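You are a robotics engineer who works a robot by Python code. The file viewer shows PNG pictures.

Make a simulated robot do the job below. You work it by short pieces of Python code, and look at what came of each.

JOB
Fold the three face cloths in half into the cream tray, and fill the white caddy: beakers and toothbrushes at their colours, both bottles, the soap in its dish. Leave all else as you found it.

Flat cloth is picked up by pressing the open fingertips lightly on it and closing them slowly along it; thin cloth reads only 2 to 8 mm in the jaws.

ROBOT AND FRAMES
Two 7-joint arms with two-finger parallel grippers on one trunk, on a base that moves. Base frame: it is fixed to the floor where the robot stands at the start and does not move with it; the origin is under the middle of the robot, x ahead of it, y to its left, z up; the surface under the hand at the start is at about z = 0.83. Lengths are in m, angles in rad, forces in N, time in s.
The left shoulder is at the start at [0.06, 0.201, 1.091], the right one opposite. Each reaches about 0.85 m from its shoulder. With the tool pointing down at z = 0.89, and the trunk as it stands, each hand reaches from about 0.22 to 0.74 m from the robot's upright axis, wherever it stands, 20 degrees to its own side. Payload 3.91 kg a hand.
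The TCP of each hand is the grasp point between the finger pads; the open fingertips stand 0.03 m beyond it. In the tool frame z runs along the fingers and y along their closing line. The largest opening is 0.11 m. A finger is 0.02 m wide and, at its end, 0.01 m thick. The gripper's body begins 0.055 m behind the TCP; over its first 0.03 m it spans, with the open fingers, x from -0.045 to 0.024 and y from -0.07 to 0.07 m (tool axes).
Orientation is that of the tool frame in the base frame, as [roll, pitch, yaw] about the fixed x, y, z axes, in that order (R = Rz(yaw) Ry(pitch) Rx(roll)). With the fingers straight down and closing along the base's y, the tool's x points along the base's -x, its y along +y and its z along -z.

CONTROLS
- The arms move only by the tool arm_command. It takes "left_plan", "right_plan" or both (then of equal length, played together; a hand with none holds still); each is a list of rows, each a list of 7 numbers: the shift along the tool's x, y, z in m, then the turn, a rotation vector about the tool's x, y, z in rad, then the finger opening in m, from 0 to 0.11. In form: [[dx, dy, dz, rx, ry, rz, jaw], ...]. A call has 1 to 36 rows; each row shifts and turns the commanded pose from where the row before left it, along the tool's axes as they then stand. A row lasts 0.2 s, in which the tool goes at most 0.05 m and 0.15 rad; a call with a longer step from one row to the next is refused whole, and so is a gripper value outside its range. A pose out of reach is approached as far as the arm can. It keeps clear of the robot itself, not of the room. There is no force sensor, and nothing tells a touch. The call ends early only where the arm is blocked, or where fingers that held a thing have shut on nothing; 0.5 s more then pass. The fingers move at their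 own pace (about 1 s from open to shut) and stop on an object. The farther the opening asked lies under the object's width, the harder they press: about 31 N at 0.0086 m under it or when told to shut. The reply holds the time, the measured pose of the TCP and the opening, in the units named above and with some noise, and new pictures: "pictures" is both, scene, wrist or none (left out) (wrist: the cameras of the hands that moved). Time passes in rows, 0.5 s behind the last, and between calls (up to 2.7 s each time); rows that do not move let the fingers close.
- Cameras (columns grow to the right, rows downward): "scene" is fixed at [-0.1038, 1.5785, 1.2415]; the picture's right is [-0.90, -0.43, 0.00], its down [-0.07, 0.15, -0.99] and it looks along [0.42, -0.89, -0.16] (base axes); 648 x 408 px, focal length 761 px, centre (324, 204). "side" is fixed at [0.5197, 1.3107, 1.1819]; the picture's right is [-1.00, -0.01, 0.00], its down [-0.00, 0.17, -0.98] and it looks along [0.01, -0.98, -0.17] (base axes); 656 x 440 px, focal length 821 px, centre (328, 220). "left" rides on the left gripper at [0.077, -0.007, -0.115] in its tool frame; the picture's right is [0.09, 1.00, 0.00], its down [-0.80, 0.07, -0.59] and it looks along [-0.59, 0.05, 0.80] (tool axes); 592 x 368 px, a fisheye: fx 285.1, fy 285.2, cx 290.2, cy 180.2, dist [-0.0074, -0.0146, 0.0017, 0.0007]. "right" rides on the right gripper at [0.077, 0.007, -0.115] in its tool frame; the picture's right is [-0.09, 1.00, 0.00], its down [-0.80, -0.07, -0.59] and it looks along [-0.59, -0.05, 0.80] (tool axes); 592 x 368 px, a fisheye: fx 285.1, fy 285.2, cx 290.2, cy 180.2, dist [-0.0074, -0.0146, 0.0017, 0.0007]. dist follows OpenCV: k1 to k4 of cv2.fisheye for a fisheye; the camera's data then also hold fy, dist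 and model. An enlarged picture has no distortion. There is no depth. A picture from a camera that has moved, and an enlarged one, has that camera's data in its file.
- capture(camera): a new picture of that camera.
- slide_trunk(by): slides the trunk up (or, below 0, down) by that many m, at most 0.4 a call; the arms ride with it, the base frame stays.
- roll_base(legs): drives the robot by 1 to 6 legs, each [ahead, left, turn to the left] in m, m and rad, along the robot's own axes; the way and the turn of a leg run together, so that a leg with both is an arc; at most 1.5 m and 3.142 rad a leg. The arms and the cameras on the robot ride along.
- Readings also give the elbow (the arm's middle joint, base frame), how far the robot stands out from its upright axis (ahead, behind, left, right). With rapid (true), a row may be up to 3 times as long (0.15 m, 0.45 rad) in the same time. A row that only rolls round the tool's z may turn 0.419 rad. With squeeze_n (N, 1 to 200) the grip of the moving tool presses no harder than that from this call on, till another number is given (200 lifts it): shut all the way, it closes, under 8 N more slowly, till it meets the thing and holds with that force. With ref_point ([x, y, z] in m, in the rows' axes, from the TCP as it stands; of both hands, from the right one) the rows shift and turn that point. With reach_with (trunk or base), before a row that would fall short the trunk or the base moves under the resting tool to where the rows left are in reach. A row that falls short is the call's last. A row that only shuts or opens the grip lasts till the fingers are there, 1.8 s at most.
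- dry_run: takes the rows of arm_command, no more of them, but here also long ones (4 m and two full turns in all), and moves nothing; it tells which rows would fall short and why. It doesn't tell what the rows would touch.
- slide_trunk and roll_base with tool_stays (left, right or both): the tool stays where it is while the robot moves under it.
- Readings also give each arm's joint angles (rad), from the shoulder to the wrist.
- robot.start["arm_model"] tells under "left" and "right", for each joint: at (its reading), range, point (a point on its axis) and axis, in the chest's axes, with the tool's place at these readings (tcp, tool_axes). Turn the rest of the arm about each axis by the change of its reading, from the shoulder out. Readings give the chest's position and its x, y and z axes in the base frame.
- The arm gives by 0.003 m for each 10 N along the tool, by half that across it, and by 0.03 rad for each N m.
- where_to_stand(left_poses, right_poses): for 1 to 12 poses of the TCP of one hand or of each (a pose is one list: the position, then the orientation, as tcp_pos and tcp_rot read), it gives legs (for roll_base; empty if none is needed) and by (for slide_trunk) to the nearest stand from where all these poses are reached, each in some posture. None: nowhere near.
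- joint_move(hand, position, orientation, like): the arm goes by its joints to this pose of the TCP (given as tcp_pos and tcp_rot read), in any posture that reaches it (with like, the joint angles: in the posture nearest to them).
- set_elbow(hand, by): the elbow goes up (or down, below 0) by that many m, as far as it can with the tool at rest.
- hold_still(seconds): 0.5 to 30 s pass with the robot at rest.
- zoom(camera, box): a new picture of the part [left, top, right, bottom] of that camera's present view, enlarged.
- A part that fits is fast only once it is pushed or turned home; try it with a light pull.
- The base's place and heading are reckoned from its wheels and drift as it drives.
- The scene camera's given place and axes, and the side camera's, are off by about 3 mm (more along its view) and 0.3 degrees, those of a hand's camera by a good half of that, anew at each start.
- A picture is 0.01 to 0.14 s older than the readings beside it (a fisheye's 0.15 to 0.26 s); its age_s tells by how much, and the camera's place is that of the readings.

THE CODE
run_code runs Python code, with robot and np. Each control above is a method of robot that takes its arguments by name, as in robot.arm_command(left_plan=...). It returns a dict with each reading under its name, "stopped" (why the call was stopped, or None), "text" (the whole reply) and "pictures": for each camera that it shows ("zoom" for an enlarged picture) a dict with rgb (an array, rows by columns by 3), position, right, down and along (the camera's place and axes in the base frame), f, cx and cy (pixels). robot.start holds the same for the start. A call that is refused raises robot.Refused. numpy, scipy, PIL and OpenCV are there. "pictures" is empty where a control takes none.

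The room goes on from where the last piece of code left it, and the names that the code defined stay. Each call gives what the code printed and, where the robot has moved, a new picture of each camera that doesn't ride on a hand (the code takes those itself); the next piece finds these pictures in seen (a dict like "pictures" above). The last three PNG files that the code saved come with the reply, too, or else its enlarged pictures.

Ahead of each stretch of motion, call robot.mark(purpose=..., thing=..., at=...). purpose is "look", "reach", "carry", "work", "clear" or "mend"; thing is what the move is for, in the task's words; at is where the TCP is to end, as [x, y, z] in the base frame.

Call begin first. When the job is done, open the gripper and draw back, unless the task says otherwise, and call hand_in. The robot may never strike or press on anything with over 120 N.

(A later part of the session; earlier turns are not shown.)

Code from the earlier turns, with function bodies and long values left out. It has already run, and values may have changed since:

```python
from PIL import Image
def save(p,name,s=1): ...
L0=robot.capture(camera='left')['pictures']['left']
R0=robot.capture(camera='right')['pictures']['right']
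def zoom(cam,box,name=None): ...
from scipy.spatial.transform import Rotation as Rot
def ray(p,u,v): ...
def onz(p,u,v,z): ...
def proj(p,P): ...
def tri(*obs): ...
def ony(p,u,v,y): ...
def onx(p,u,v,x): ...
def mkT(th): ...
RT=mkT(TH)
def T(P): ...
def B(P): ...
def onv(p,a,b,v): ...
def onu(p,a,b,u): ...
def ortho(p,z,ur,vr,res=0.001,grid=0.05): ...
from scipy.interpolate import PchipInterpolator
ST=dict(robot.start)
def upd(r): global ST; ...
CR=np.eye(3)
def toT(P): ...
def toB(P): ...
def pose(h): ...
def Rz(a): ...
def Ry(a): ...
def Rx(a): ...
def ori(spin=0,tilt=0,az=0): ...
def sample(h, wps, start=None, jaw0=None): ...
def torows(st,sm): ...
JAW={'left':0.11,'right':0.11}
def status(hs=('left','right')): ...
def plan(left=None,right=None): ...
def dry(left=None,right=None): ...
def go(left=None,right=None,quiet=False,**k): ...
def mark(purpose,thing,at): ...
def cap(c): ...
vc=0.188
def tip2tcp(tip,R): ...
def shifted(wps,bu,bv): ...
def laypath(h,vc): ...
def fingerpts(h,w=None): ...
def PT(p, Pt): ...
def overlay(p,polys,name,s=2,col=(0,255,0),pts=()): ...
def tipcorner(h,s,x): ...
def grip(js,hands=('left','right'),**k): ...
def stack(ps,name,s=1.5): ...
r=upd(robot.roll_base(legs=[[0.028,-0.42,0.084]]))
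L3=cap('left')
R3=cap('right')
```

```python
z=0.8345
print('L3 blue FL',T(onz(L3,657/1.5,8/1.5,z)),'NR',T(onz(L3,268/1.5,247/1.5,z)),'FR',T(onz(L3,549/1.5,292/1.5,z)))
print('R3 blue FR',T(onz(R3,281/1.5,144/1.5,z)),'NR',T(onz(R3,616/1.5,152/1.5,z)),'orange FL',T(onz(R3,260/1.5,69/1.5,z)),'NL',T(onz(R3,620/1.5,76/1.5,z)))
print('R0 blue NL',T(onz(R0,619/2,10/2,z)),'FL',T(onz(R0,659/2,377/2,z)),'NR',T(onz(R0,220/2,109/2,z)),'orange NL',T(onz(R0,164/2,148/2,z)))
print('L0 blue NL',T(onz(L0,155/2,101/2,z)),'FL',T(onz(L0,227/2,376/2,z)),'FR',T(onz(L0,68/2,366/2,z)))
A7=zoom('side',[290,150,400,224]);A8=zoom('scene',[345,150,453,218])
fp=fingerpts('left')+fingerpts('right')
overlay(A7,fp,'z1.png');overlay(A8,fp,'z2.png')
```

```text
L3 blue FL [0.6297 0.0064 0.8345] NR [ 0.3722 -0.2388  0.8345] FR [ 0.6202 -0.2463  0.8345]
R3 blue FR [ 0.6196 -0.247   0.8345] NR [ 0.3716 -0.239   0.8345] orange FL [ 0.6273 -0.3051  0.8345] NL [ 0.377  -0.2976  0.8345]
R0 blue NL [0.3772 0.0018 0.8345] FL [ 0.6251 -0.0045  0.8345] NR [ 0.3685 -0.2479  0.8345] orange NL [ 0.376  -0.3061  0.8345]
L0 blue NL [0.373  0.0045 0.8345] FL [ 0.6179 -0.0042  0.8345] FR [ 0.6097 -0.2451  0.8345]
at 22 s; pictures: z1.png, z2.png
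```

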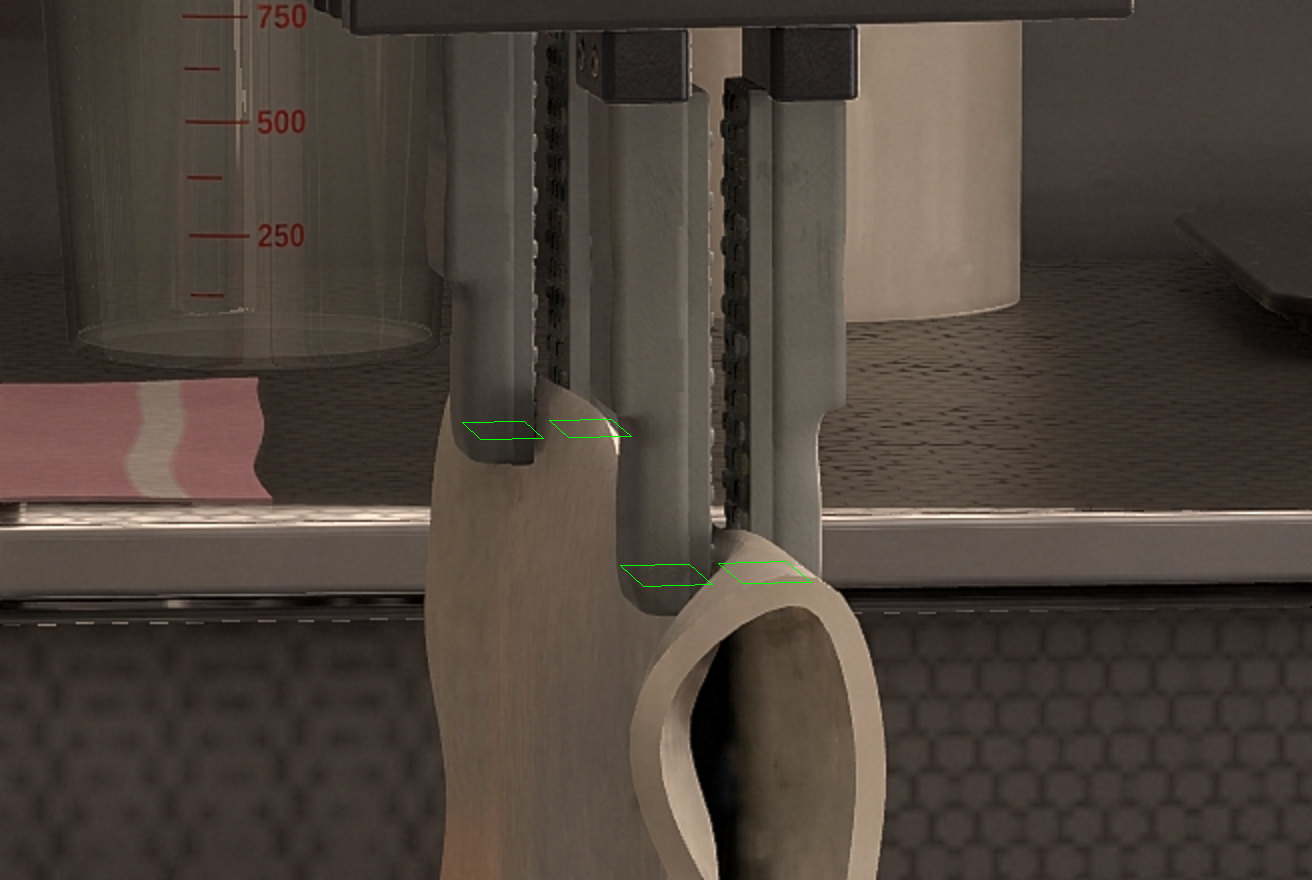

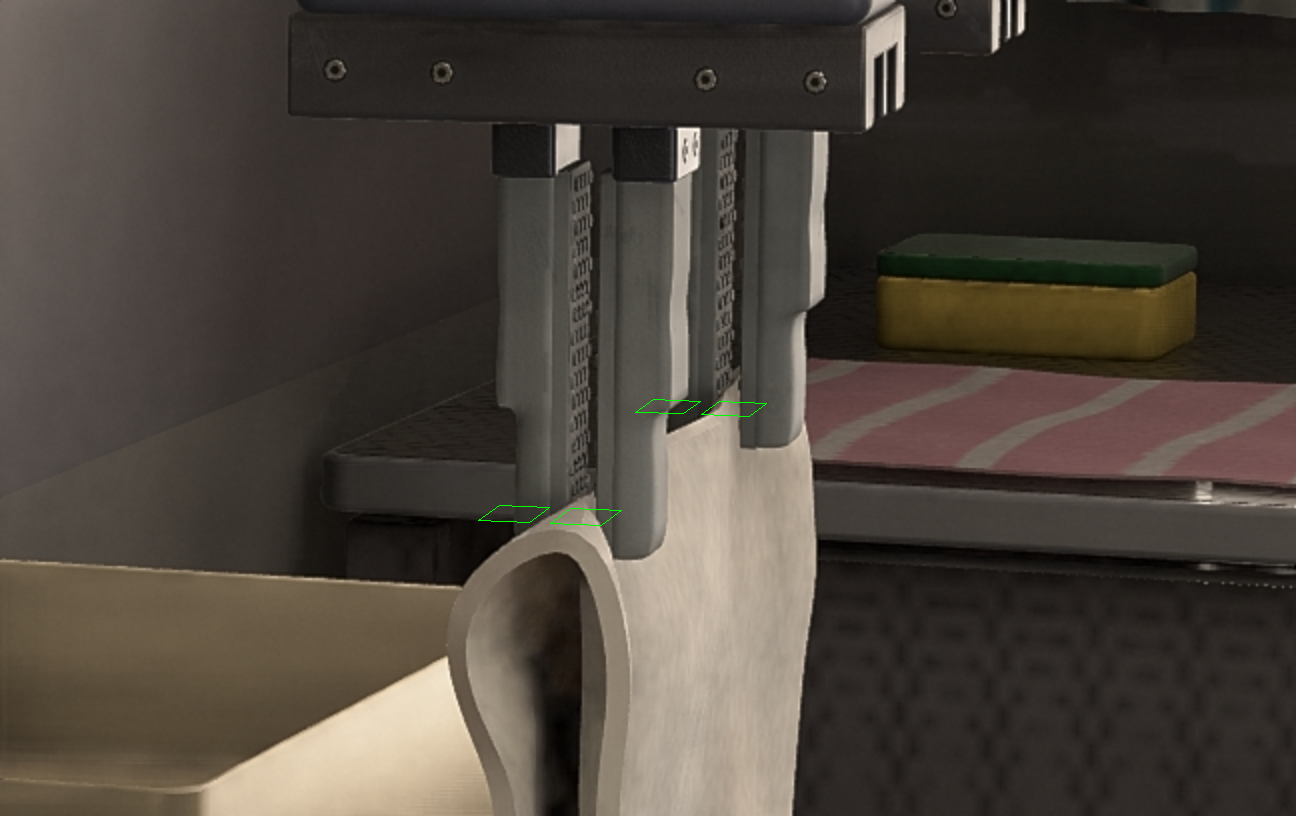

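```python
CT=np.array([-0.003,-0.009,0])
def fix(p):
    q=dict(p);M=RT@CR@RT.T
    q['position']=RT@toT(p['position'])
    for k in('right','down','along'): q[k]=M@np.array(p[k])
    return q
def hcap(c): return fix(cap(c))
def hzoom(c,box,name=None): return fix(zoom(c,box,name))
L3f=fix(L3);R3f=fix(R3)
def wallu(z): return 0.785+0.169*(1.207-z)
def handpts(p,R,w):
    pts={}
    pts['fing']=[p+R@np.array([x,s*(w/2+t),zz]) for x in(-.011,.011) for s in(1,-1) for t,zz in[(0,.03),(.011,.03),(.012,0.004),(.016,0.003),(.016,-.02),(.016,-.04),(.018,-.055)]]
    pts['body']=[p+R@np.array([x,y,zz]) for x in(-.026,.026) for y in np.linspace(-.068,.068,5) for zz in(-.055,-.08,-.108)]
    pts['cam']=[p+R@(np.array([.085,0,-.125])+np.array([a,b,c])) for a in(-.02,.02) for b in(-.022,.022) for c in(-.02,.02)]
    return {k:np.array(v) for k,v in pts.items()}
def clear(h,wps,start=None,jaw0=None):
    st,sm=sample(h,wps,start,jaw0);mw=9;mr=9
    for i,(p,R,j) in enumerate(sm):
        hp=handpts(p,R,j);A=np.vstack(list(hp.values()))
        dw=((wallu(A[:,2])-A[:,0])*0.986).min()
        dr=np.hypot(A[:,0]-0.677,A[:,2]-1.207).min()-0.008
        for back,rad in[(0.205,0.052),(0.15,0.04)]:
            c=p-back*R[:,2]
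            dw=min(dw,(wallu(c[2])-c[0])*0.986-rad);dr=min(dr,np.hypot(c[0]-0.677,c[2]-1.207)-0.008-rad)
        if dw<mw: mw=dw;iw=i
        if dr<mr: mr=dr;ir=i
    print(h,'wall clearance %.3f (row %d), rail %.3f (row %d)'%(mw,iw,mr,ir))
def both(lst,sep=0.08):
    out={}
    for h,s in(('left',1),('right',-1)):
        W=[]
        for u,v,z,a,j,n in lst:
            R=ori(-90*s,a);W.append((tip2tcp([u,v+sep*s,z],R),R,j,n))
        out[h]=W
    return out
W=both([(0.545,-0.42,1.005,25,0,7),(0.65,-0.497,1.01,42,0,4),(0.76,-0.498,0.985,48,0,4),(0.797,-0.498,0.966,48,0,3)])
clear('left',W['left']);clear('right',W['right']);dry(**W)
```

```text
left wall clearance 0.020 (row 17), rail 0.040 (row 17)
right wall clearance 0.020 (row 17), rail 0.040 (row 17)
every row is in reach
at 22 s; pictures: scene, side
```

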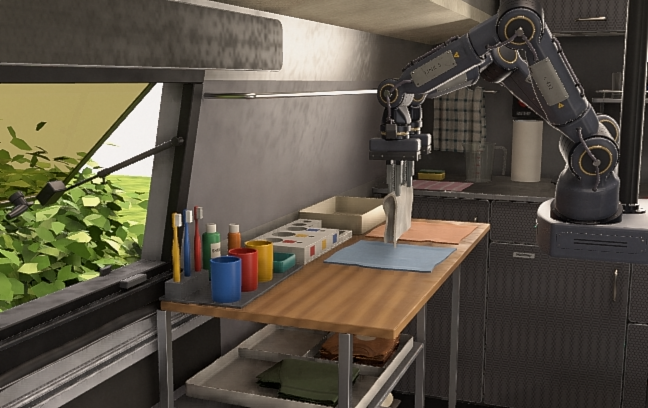

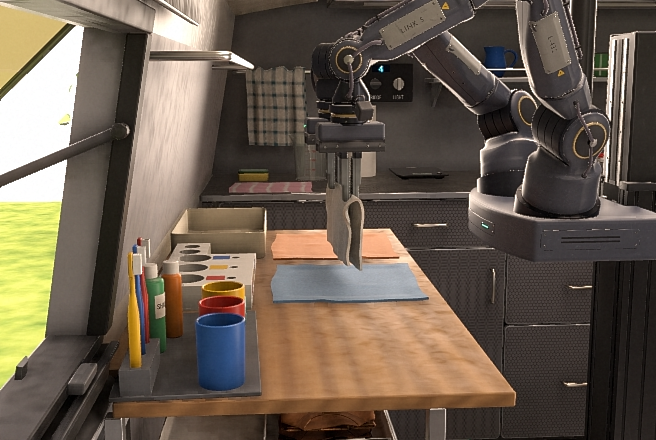

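```python
W=both([(0.545,-0.42,1.005,25,0,7),(0.65,-0.497,1.01,42,0,4),(0.765,-0.498,0.985,48,0,5)])
mark('carry','white face cloth',W['left'][-1][0])
r=go(**W)
A3=zoom('side',[150,40,390,280],'z1.png')
L4=hcap('left');R4=hcap('right');stack([L4,R4],'z3.png')
a,_=ortho(L4,0.879,(0.58,0.88),(-0.70,-0.30),0.0006);b,_=ortho(R4,0.879,(0.58,0.88),(-0.70,-0.30),0.0006)
Image.fromarray(np.hstack([a,b])).save('o.png')
```

```text
left [ 0.743  -0.4174  1.0043] z [ 0.74   0.006 -0.673] y [0.673 0.001 0.74 ] grip 0.004 q [-0.377, 1.075, -0.01, 1.101, -1.227, 0.543, -0.379] elbow [ 0.349 -0.27   1.28 ]
right [ 0.7426 -0.5773  1.005 ] z [ 0.741 -0.002 -0.671] y [-0.671 -0.001 -0.741] grip 0.0038 q [-0.194, 0.901, -0.12, 1.279, -1.079, 0.291, -0.627] elbow [ 0.331 -0.649  1.306]
base [0.0459, -0.4094, 0.078] chest [0.0519, -0.4105, 1.091] t 25.7
at 26 s; pictures: scene, side, z1.png, z3.png, o.png
```

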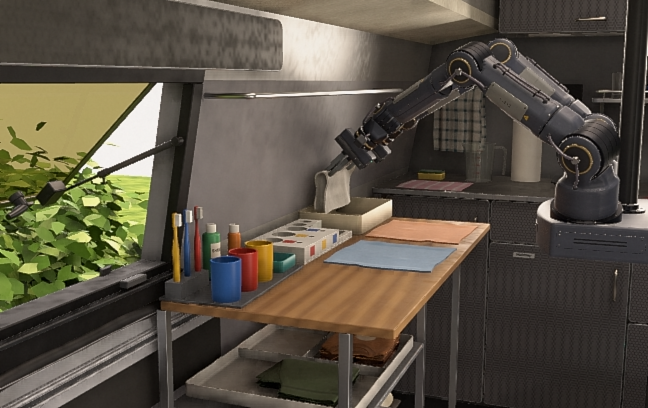

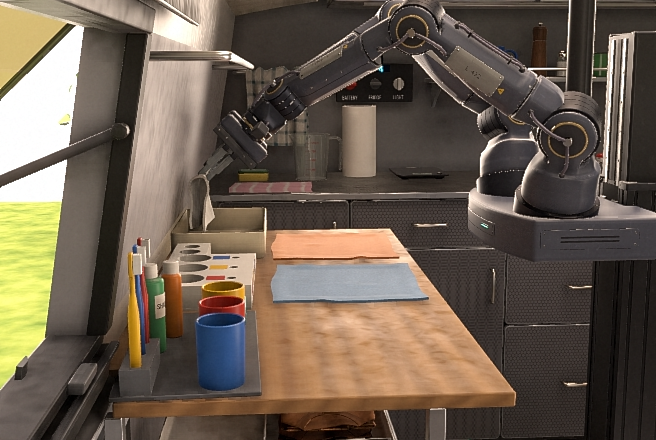

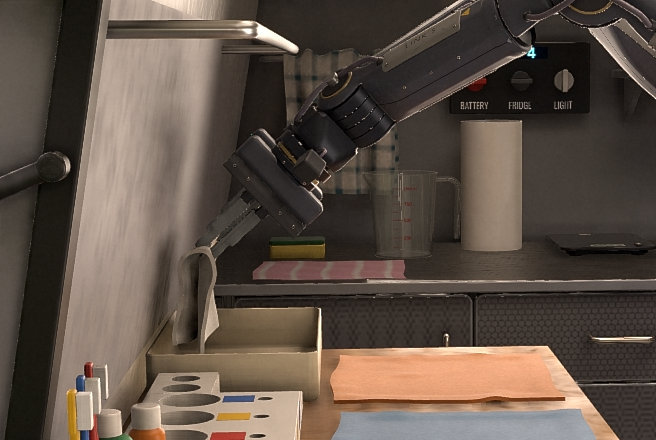

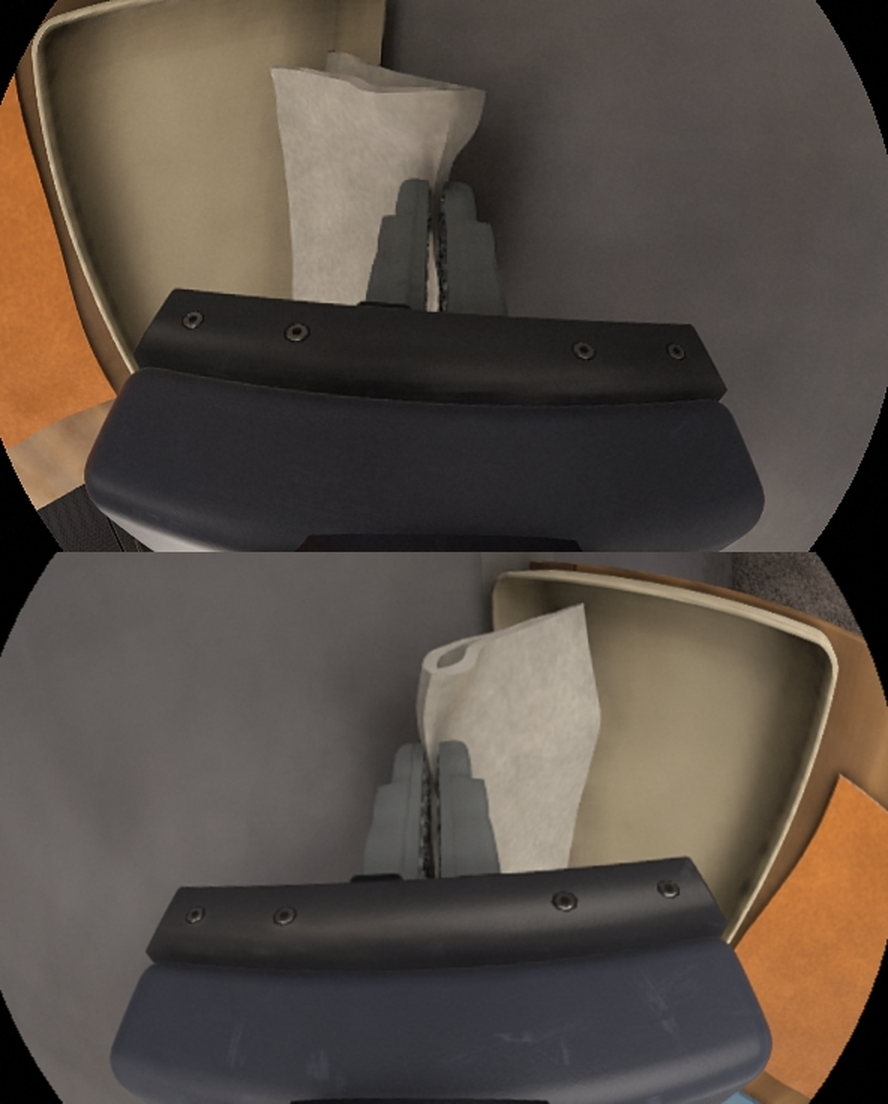

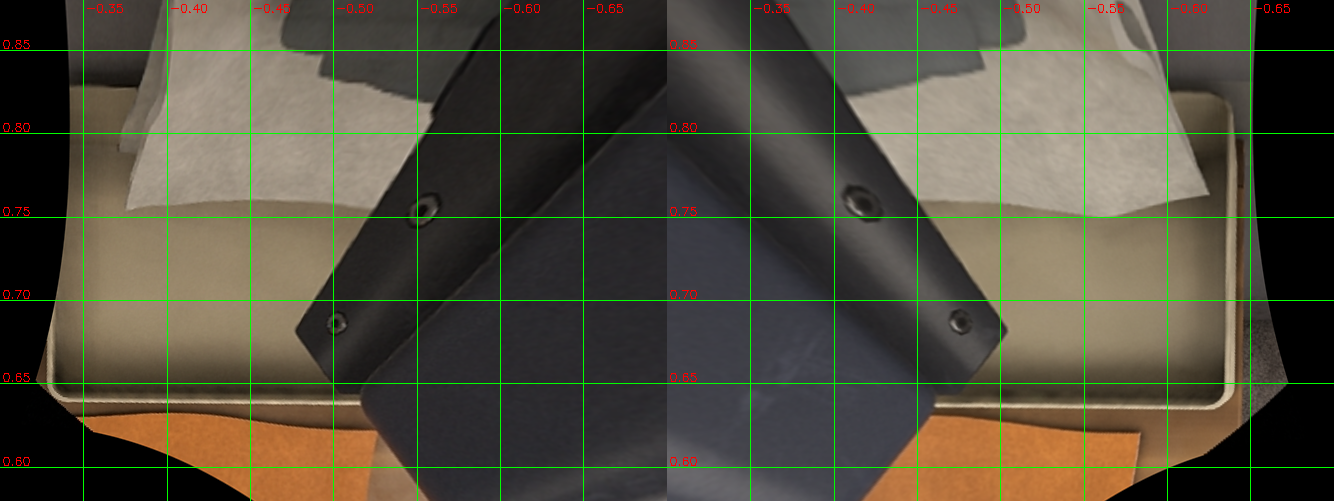

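```python
vt=-0.484
def laydown(dz=0.0,du=0.0):
    return both([(0.798+du,vt,0.964+dz,48,0,4),(0.784+du,vt,0.947+dz,46,0,2),(0.755+du,vt,0.92+dz,38,0,3),(0.72+du,vt,0.888+dz,28,0,3),(0.69+du,vt,0.859+dz,17,0,3),(0.68+du,vt,0.847+dz,11,0,2)])
W=laydown()
clear('left',W['left']);clear('right',W['right']);rr=dry(**W)
if 'every row' in rr['text']:
    mark('carry','white face cloth',W['left'][-1][0])
    r=go(**W)
    A3=zoom('side',[150,40,390,280],'z1.png')
    L4=hcap('left');R4=hcap('right');stack([L4,R4],'z3.png')
```

```text
left wall clearance 0.019 (row 3), rail 0.035 (row 1)
right wall clearance 0.019 (row 3), rail 0.035 (row 1)
every row is in reach
left [ 0.6755 -0.4032  0.8763] z [ 0.19  -0.004 -0.982] y [ 0.982 -0.001  0.19 ] grip 0.004 q [-0.154, 1.293, 0.323, 0.876, -0.831, 1.033, -0.915] elbow [ 0.395 -0.237  1.195]
right [ 0.6751 -0.5628  0.8771] z [ 0.19   0.004 -0.982] y [-0.982 -0.003 -0.19 ] grip 0.0038 q [0.009, 1.143, 0.227, 1.033, -0.724, 0.923, -1.108] elbow [ 0.378 -0.675  1.222]
base [0.0459, -0.4094, 0.078] chest [0.052, -0.4104, 1.0906] t 31.3
at 31 s; pictures: scene, side, z1.png, z3.png
```

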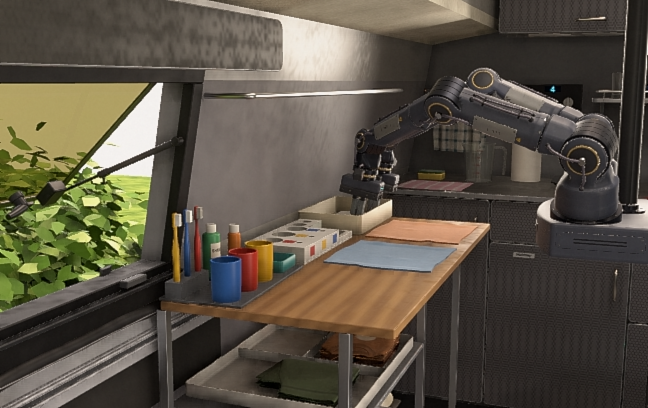

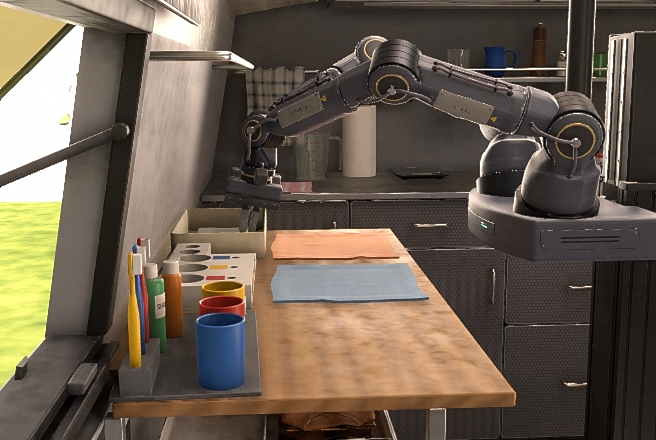

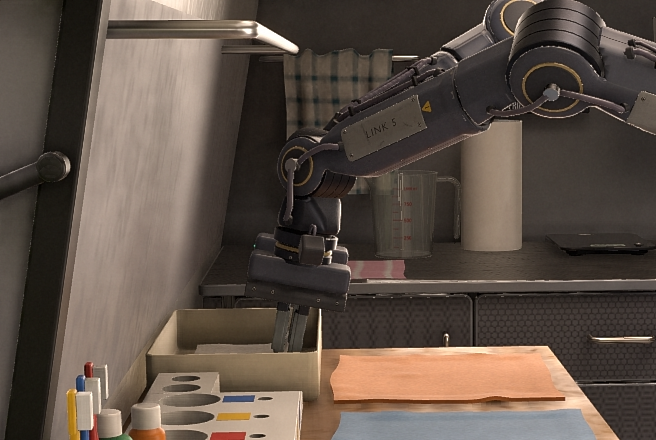

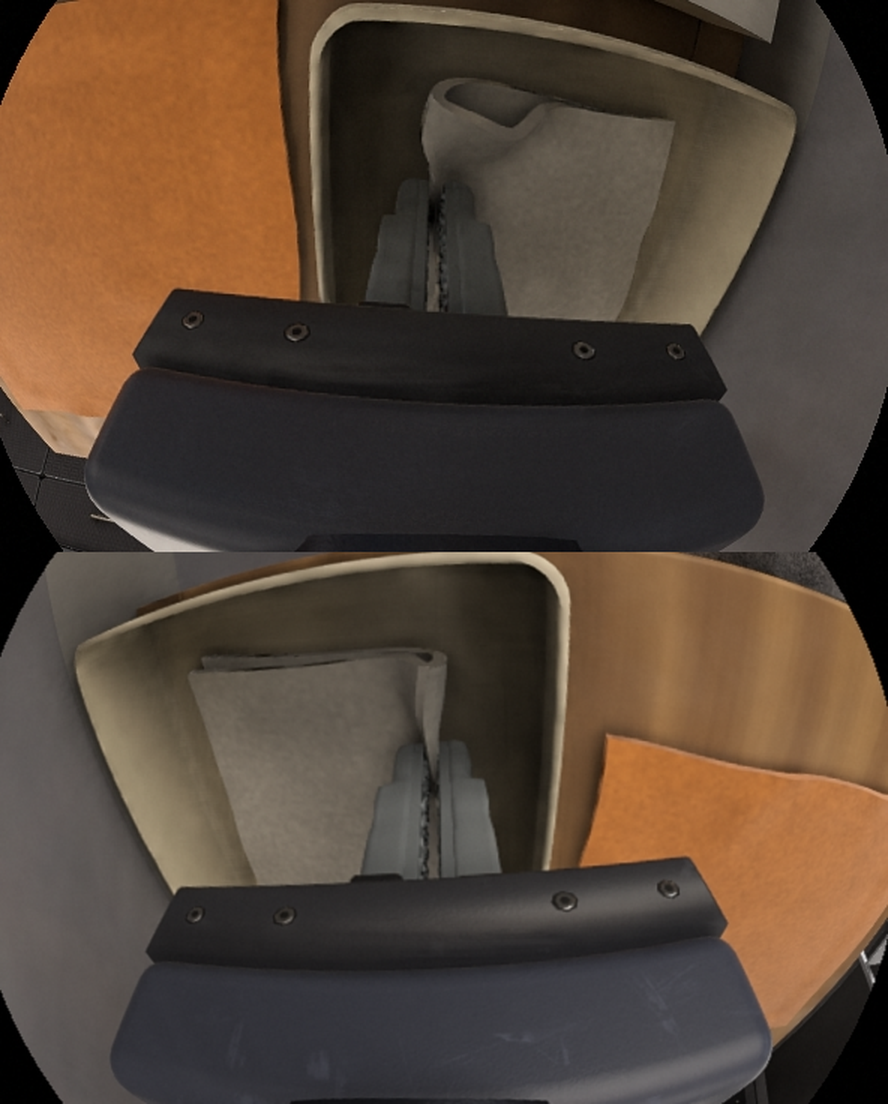

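```python
W=both([(0.681,vt,0.848,11,0.022,1),(0.681,vt,0.850,11,0.022,3),(0.678,vt,0.88,13,0.022,2),(0.665,vt,0.925,18,0.03,3)])
clear('left',W['left'])
mark('clear','white face cloth',W['left'][-1][0])
r=go(**W)
L4=hcap('left');R4=hcap('right');stack([L4,R4],'z3.png')
a,_=ortho(L4,0.84,(0.58,0.88),(-0.70,-0.30),0.0006);b,_=ortho(R4,0.84,(0.58,0.88),(-0.70,-0.30),0.0006)
Image.fromarray(np.hstack([a,b])).save('o.png')
```

```text
left wall clearance 0.096 (row 3), rail 0.042 (row 7)
left [ 0.6552 -0.4044  0.9529] z [ 0.31   0.001 -0.951] y [ 0.951 -0.004  0.31 ] grip 0.0302 q [-0.206, 1.065, 0.29, 1.124, -0.873, 0.955, -0.78] elbow [ 0.363 -0.223  1.265]
right [ 0.6554 -0.5642  0.953 ] z [ 0.309 -0.006 -0.951] y [-0.951  0.006 -0.309] grip 0.0299 q [-0.04, 0.913, 0.201, 1.262, -0.761, 0.836, -1.0] elbow [ 0.338 -0.686  1.288]
base [0.0459, -0.4094, 0.078] chest [0.0518, -0.4105, 1.0906] t 33.6
at 34 s; pictures: scene, side, z3.png, o.png
```

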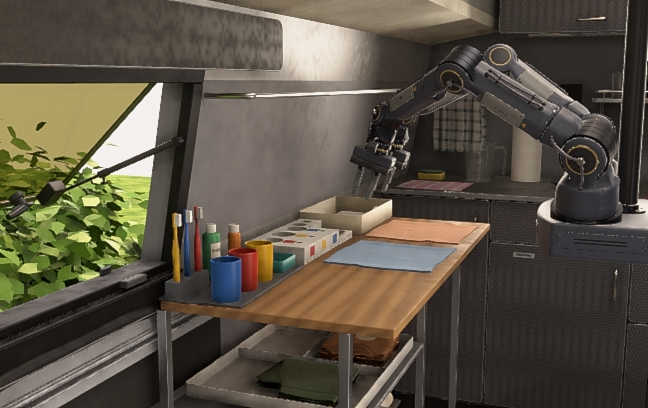

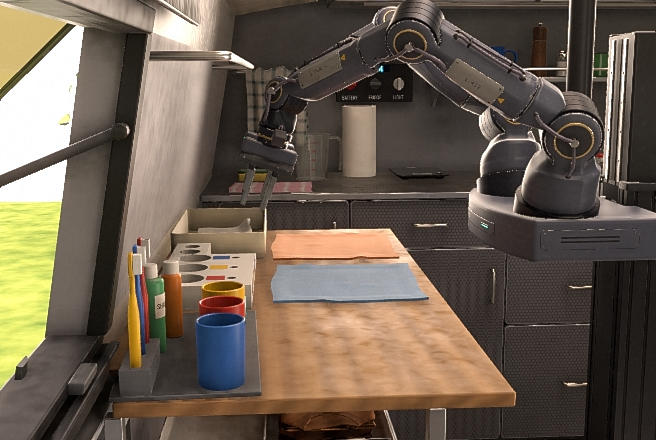

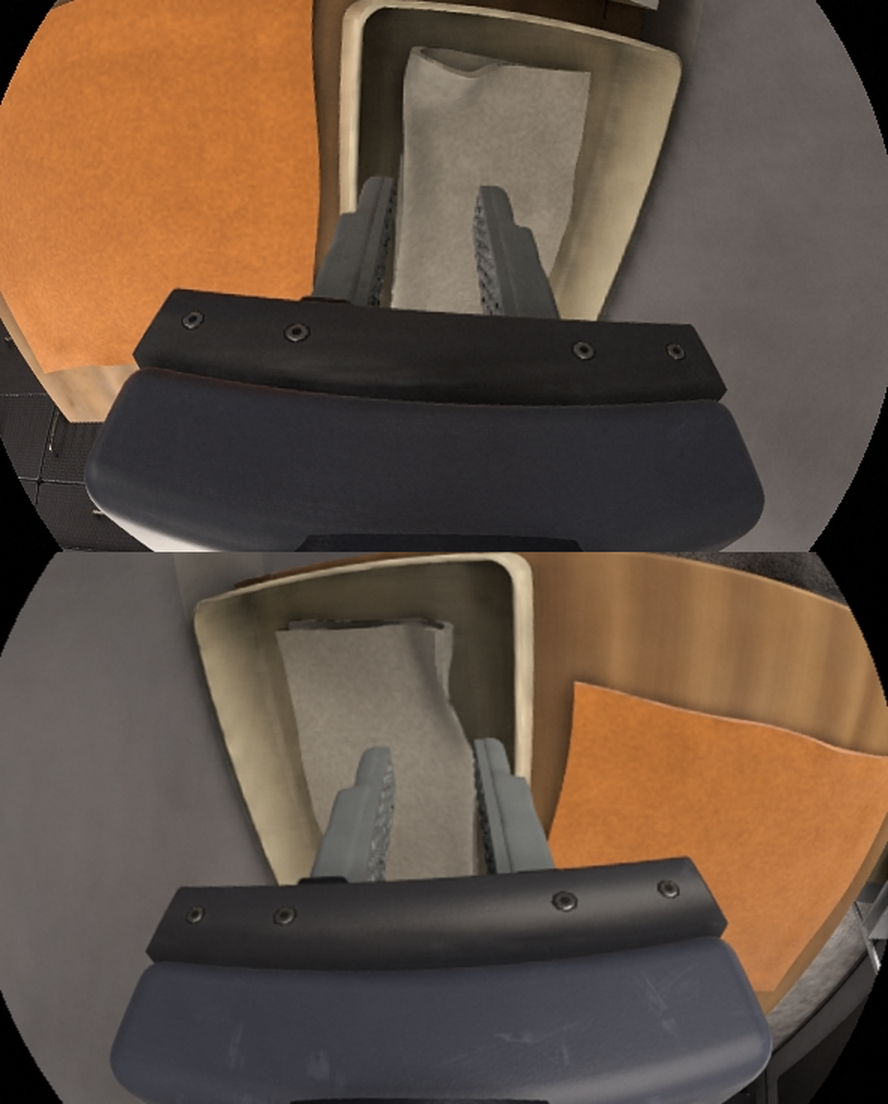

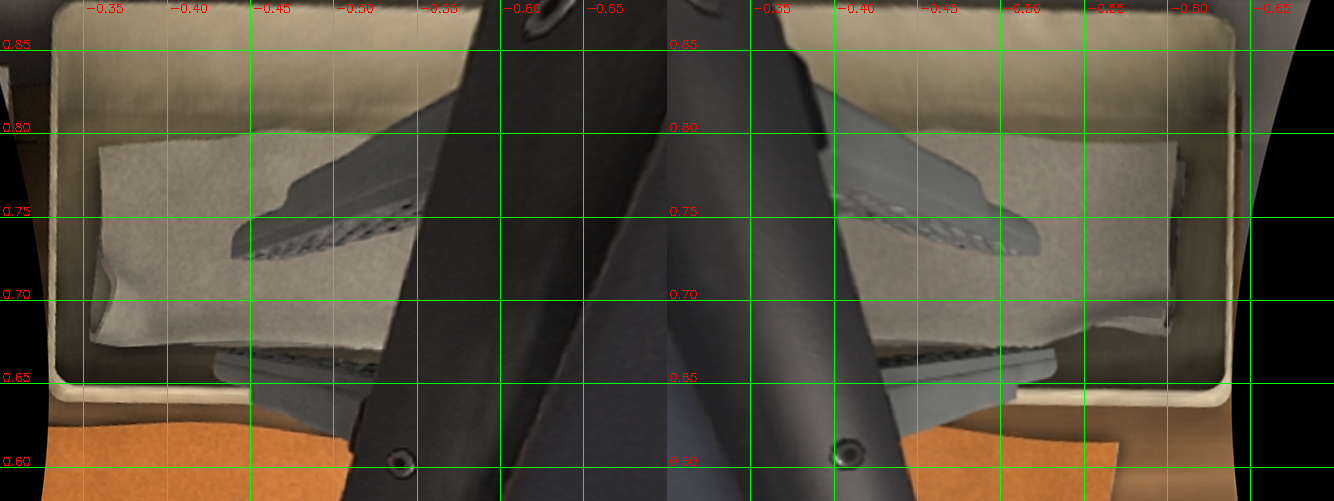

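```python
A=zoom('side',[165,195,275,269],'z1.png');A=zoom('scene',[290,180,398,248],'z2.png');A=zoom('right',[170,20,340,160],'z3.png')
```

```text
at 34 s; pictures: z1.png, z2.png, z3.png
```

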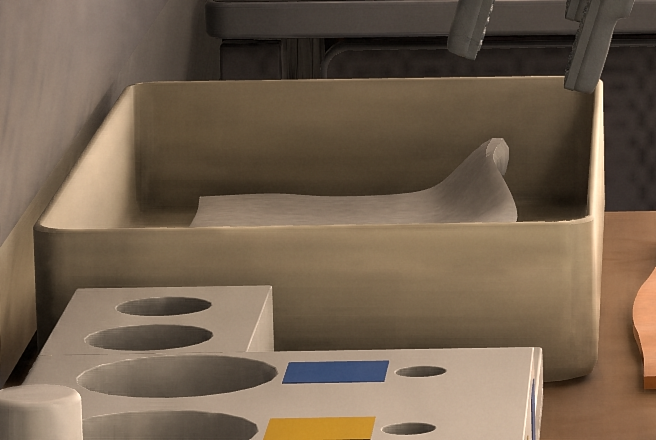

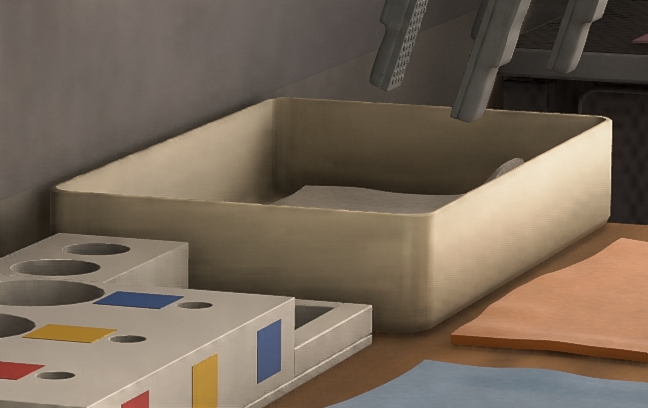

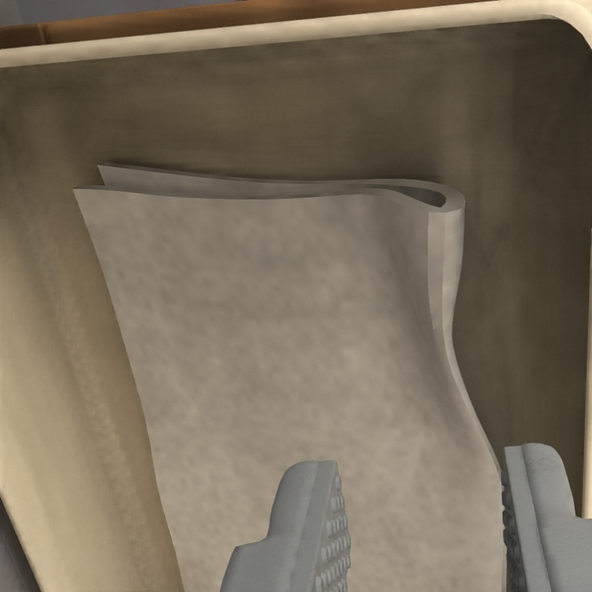

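```python
def pinchpath(vc,n1):
    W={}
    for h,s,u in(('left',1,0.503),('right',-1,0.500)):
        R=ori(-90*s);v=vc+0.09*s
        W[h]=[([u+0.015,v-(0.02 if n1>6 else 0.003),0.925],ori(-90*s,3),0.05,n1),([u,v,0.875],R,0.05,3),([u,v,0.8612],R,0.05,3)]
    return W
W=pinchpath(-0.126,10)
clear('left',W['left']);rr=dry(**W)
if 'every row' in rr['text']:
    mark('reach','blue face cloth',W['left'][-1][0])
    r=go(**W)
    L4=hcap('left');R4=hcap('right')
    a,_=ortho(L4,0.8345,(0.33,0.68),(-0.31,0.06),0.0006);b,_=ortho(R4,0.8345,(0.33,0.68),(-0.31,0.06),0.0006)
    Image.fromarray(np.hstack([a,b])).save('o.png')
```

```text
left wall clearance 0.129 (row 0), rail 0.056 (row 0)
STEP left 0.05809795894115035 0.02632718095027609
STEP right 0.055070796613823074 0.02623478254142544
every row is in reach
STEP left 0.05809795894115035 0.02632718095027609
STEP right 0.055070796613823074 0.02623478254142544
Traceback (most recent call last):
  File "code24", line 12, in <module>
    r=go(**W)
  File "code9", line 57, in go
    kw=plan(left,right);r=upd(robot.arm_command(**kw,**k))
                              ~~~~~~~~~~~~~~~~~^^^^^^^^^^
Refused: row 1 steps farther than a row can; nothing moved
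at 34 s; pictures: scene, side
```

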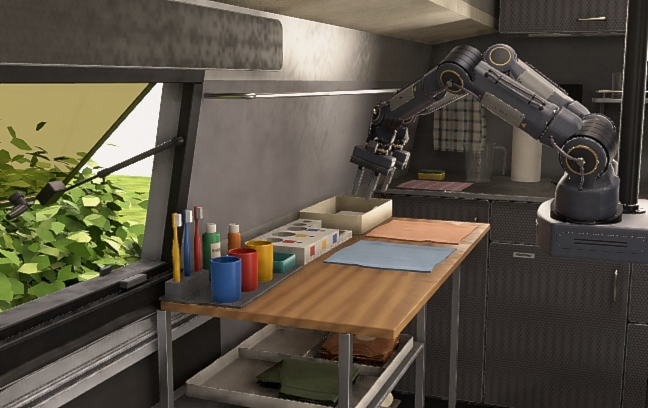

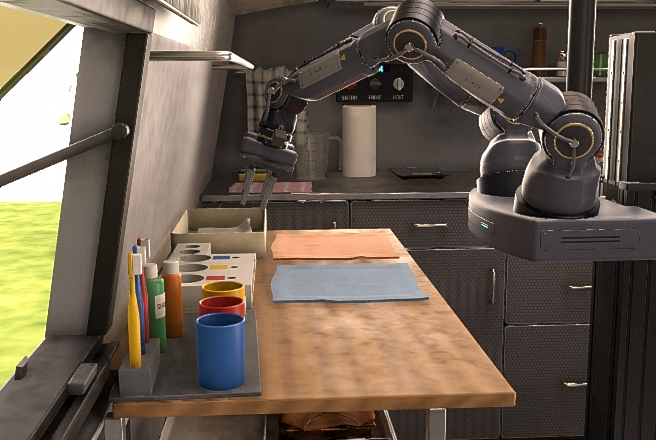

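```python
from scipy.interpolate import CubicHermiteSpline
def sample(h,wps,start=None,jaw0=None):
    p0,R0_=start if start is not None else pose(h)
    j0=JAW[h] if jaw0 is None else jaw0
    t=[0];P=[p0];Rs=[R0_];J=[j0]
    for p,R,j,n in wps:
        t.append(t[-1]+n);P.append(np.array(P[-1] if p is None else p,float));Rs.append(Rs[-1] if R is None else R);J.append(J[-1] if j is None else j)
    t=np.array(t,float);P=np.array(P);ts=np.arange(1,int(t[-1])+1)
    D=PchipInterpolator(t,P).derivative()(t) if len(t)>2 else np.zeros_like(P)
    D[0]=0.5*(P[1]-P[0])/(t[1]-t[0]);D[-1]=0.4*(P[-1]-P[-2])/(t[-1]-t[-2])
    Pi=CubicHermiteSpline(t,P,D)(ts)
    Ji=np.interp(ts,t,J);Ri=[]
    for s in ts:
        k=min(np.searchsorted(t,s)-1,len(t)-2);f=(s-t[k])/(t[k+1]-t[k])
        rv=Rot.from_matrix(Rs[k].T@Rs[k+1]).as_rotvec()
        Ri.append(Rs[k]@Rot.from_rotvec(rv*f).as_matrix())
    return (p0,R0_),list(zip(Pi,Ri,Ji))
W=pinchpath(-0.126,12)
clear('left',W['left']);rr=dry(**W)
if 'every row' in rr['text']:
    mark('reach','blue face cloth',W['left'][-1][0])
    r=go(**W)
    L4=hcap('left');R4=hcap('right')
    a,_=ortho(L4,0.8345,(0.33,0.68),(-0.31,0.06),0.0006);b,_=ortho(R4,0.8345,(0.33,0.68),(-0.31,0.06),0.0006)
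    Image.fromarray(np.hstack([a,b])).save('o.png')
```

```text
left wall clearance 0.117 (row 0), rail 0.046 (row 0)
every row is in reach
left [ 0.5023 -0.035   0.8638] z [ 0.004 -0.002 -1.   ] y [1.    0.    0.004] grip 0.0499 q [0.62, 0.768, 0.321, 1.543, -0.749, 0.855, -1.463] elbow [ 0.265 -0.01   1.274]
right [ 0.4985 -0.2146  0.8638] z [ 0.004  0.002 -1.   ] y [-1.    -0.004 -0.004] grip 0.0498 q [-0.611, 1.447, 0.279, 0.871, -0.609, 1.143, -0.557] elbow [ 0.346 -0.458  1.197]
base [0.0459, -0.4094, 0.078] chest [0.0499, -0.4089, 1.092] t 37.8
at 38 s; pictures: scene, side, o.png
```

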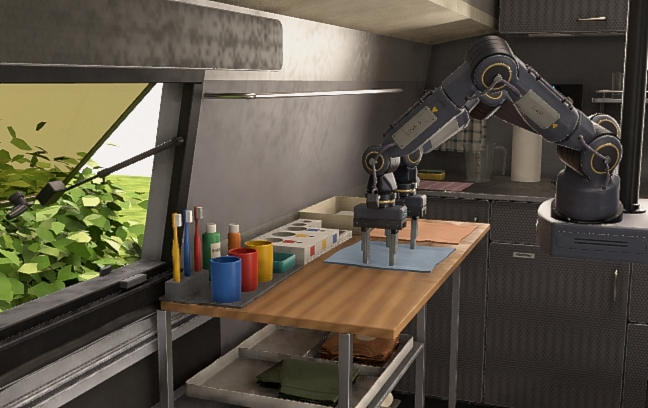

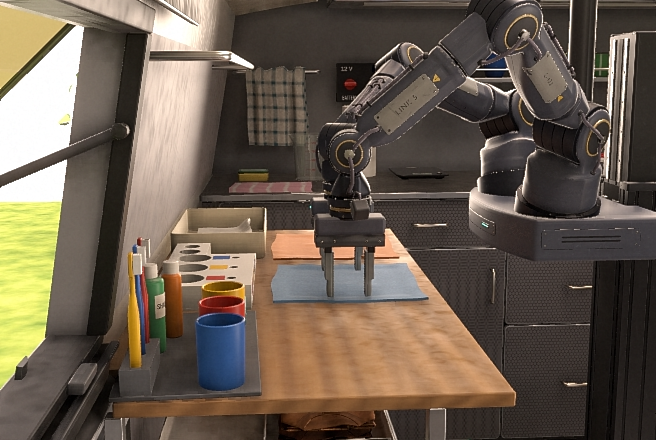

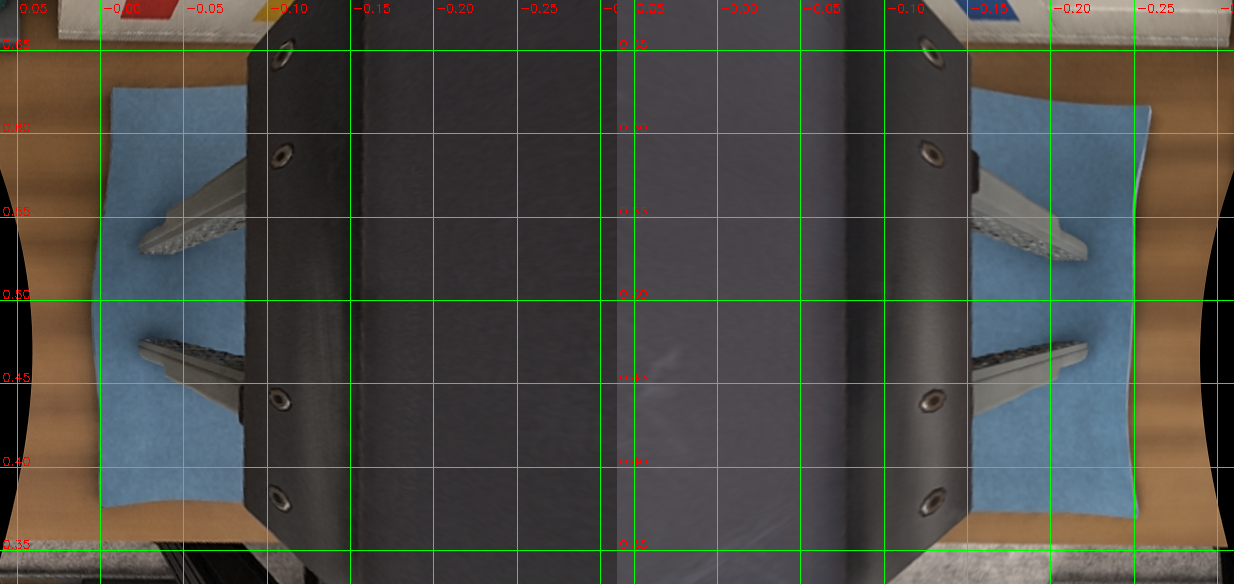

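```python
r=grip([0.042,0.034,0.026,0.018,0.009,0.0])
gl,gr=ST['left_grip_width'],ST['right_grip_width']
stack([cap('left'),cap('right')],'z2.png',1)
if min(gl,gr)>0.002:
    vc=-0.125
    W=both([(0.501,vc,0.87,0,0,3),(0.503,vc-0.01,0.985,3,0,5)],sep=0.09)
    mark('work','blue face cloth',W['left'][-1][0])
    r=go(**W)
    A4=zoom('scene',[320,160,470,280],'z1.png')
    stack([cap('left'),cap('right')],'z3.png')
```

```text
left [ 0.503  -0.0348  0.8638] z [ 0.011 -0.    -1.   ] y [ 1.    -0.002  0.011] grip 0.009 q [0.62, 0.766, 0.319, 1.548, -0.752, 0.845, -1.461] elbow [ 0.265 -0.01   1.274]
right [ 0.498  -0.2144  0.8636] z [ 0.002 -0.    -1.   ] y [-1.     0.    -0.002] grip 0.0042 q [-0.614, 1.449, 0.278, 0.867, -0.607, 1.148, -0.553] elbow [ 0.346 -0.458  1.197]
base [0.0459, -0.4094, 0.078] chest [0.05, -0.409, 1.0919] t 45.2
left [ 0.5021 -0.0455  1.0119] z [ 0.042 -0.003 -0.999] y [0.999 0.    0.042] grip 0.0042 q [0.585, 0.483, 0.424, 1.525, -0.588, 1.115, -1.539] elbow [ 0.204 -0.037  1.343]
right [ 0.5011 -0.2272  1.0119] z [ 0.056  0.002 -0.998] y [-0.998 -0.006 -0.056] grip 0.0042 q [-0.656, 1.194, 0.323, 0.888, -0.593, 1.356, -0.567] elbow [ 0.321 -0.487  1.274]
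base [0.0459, -0.4094, 0.078] chest [0.0509, -0.4085, 1.0913] t 48.0
at 48 s; pictures: scene, side, z2.png, z1.png, z3.png
```

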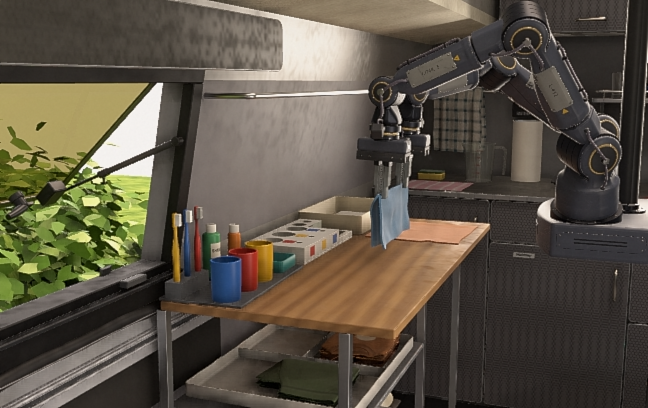

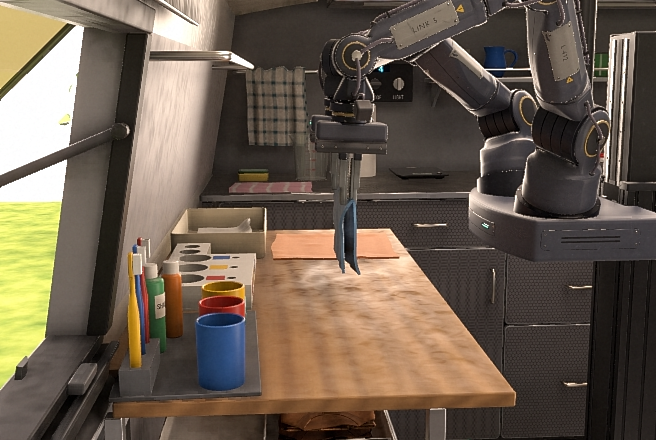

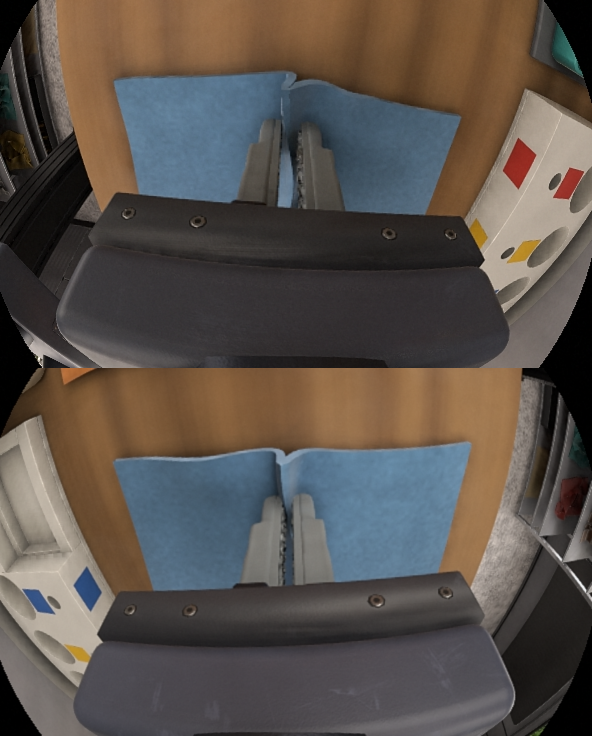

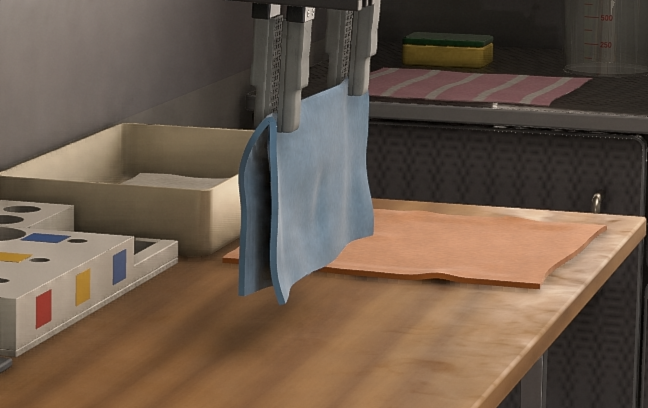

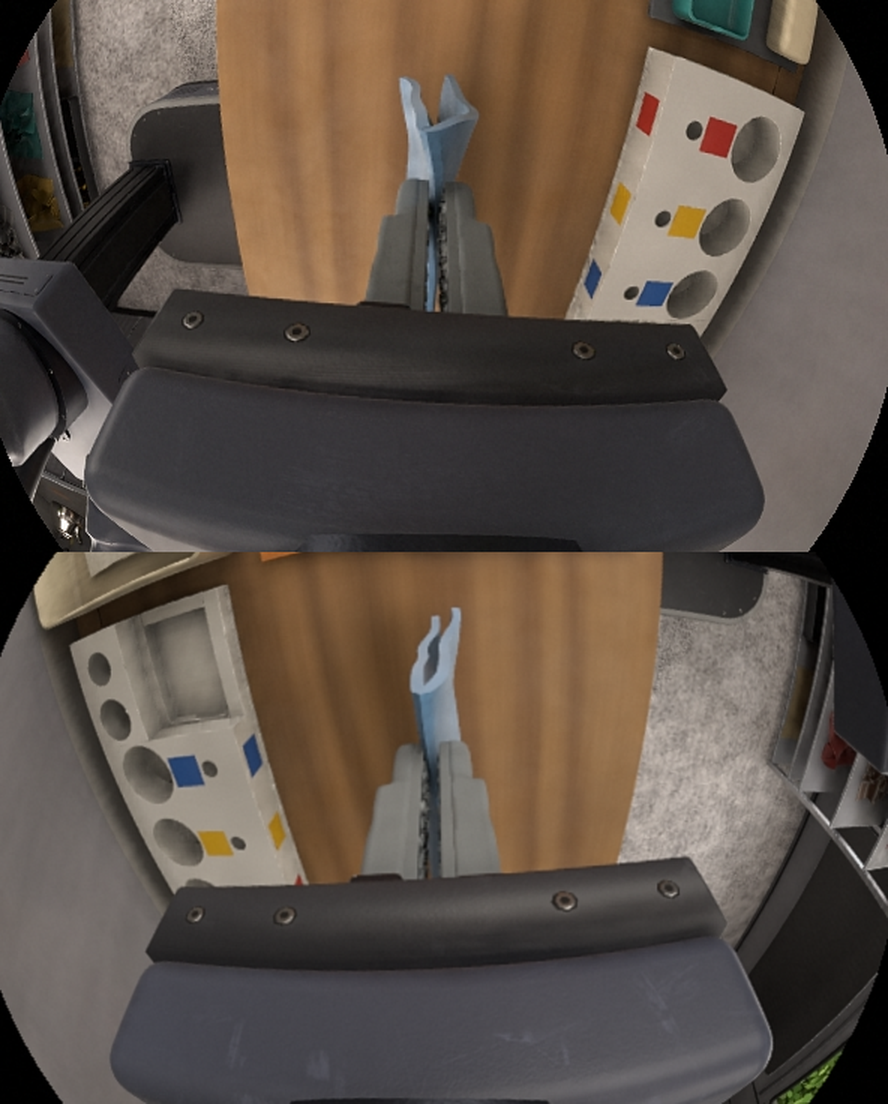

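```python
L5=hcap('left');R5=hcap('right')
def carrylay(n1,dz,uend,aend):
    return both([(0.55,vt+(0.06 if n1>5 else 0.01),1.005,25,0,n1),(0.65,vt,1.01,42,0,3),(0.765,vt,0.99+dz/2,48,0,4),(0.798,vt,0.966+dz,48,0,3),
      (0.784,vt,0.947+dz,46,0,2),(0.755,vt,0.92+dz,39,0,3),(0.72,vt,0.888+dz,31,0,3),(0.692,vt,0.86+dz,24,0,3),(uend,vt,0.847+dz,aend,0,2)],sep=0.0905)
W=carrylay(9,0.008,0.679,19)
clear('left',W['left']);rr=dry(**W)
if 'every row' in rr['text']:
    mark('carry','blue face cloth',W['left'][-1][0])
    r=go(**W)
    A=zoom('side',[165,195,275,269],'z1.png')
    L4=hcap('left');R4=hcap('right');stack([L4,R4],'z3.png')
```

```text
left wall clearance 0.017 (row 18), rail 0.030 (row 17)
every row is in reach
left [ 0.67   -0.394   0.8845] z [ 0.33  -0.003 -0.944] y [ 0.944 -0.003  0.33 ] grip 0.0042 q [-0.086, 1.206, 0.403, 1.103, -1.096, 0.887, -0.696] elbow [ 0.388 -0.207  1.214]
right [ 0.6691 -0.5753  0.8833] z [ 0.329 -0.    -0.944] y [-0.944  0.    -0.329] grip 0.0038 q [0.044, 1.049, 0.232, 1.236, -0.897, 0.721, -0.946] elbow [ 0.363 -0.695  1.245]
base [0.0459, -0.4094, 0.078] chest [0.0519, -0.4104, 1.0912] t 56.6
at 57 s; pictures: scene, side, z1.png, z3.png
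```

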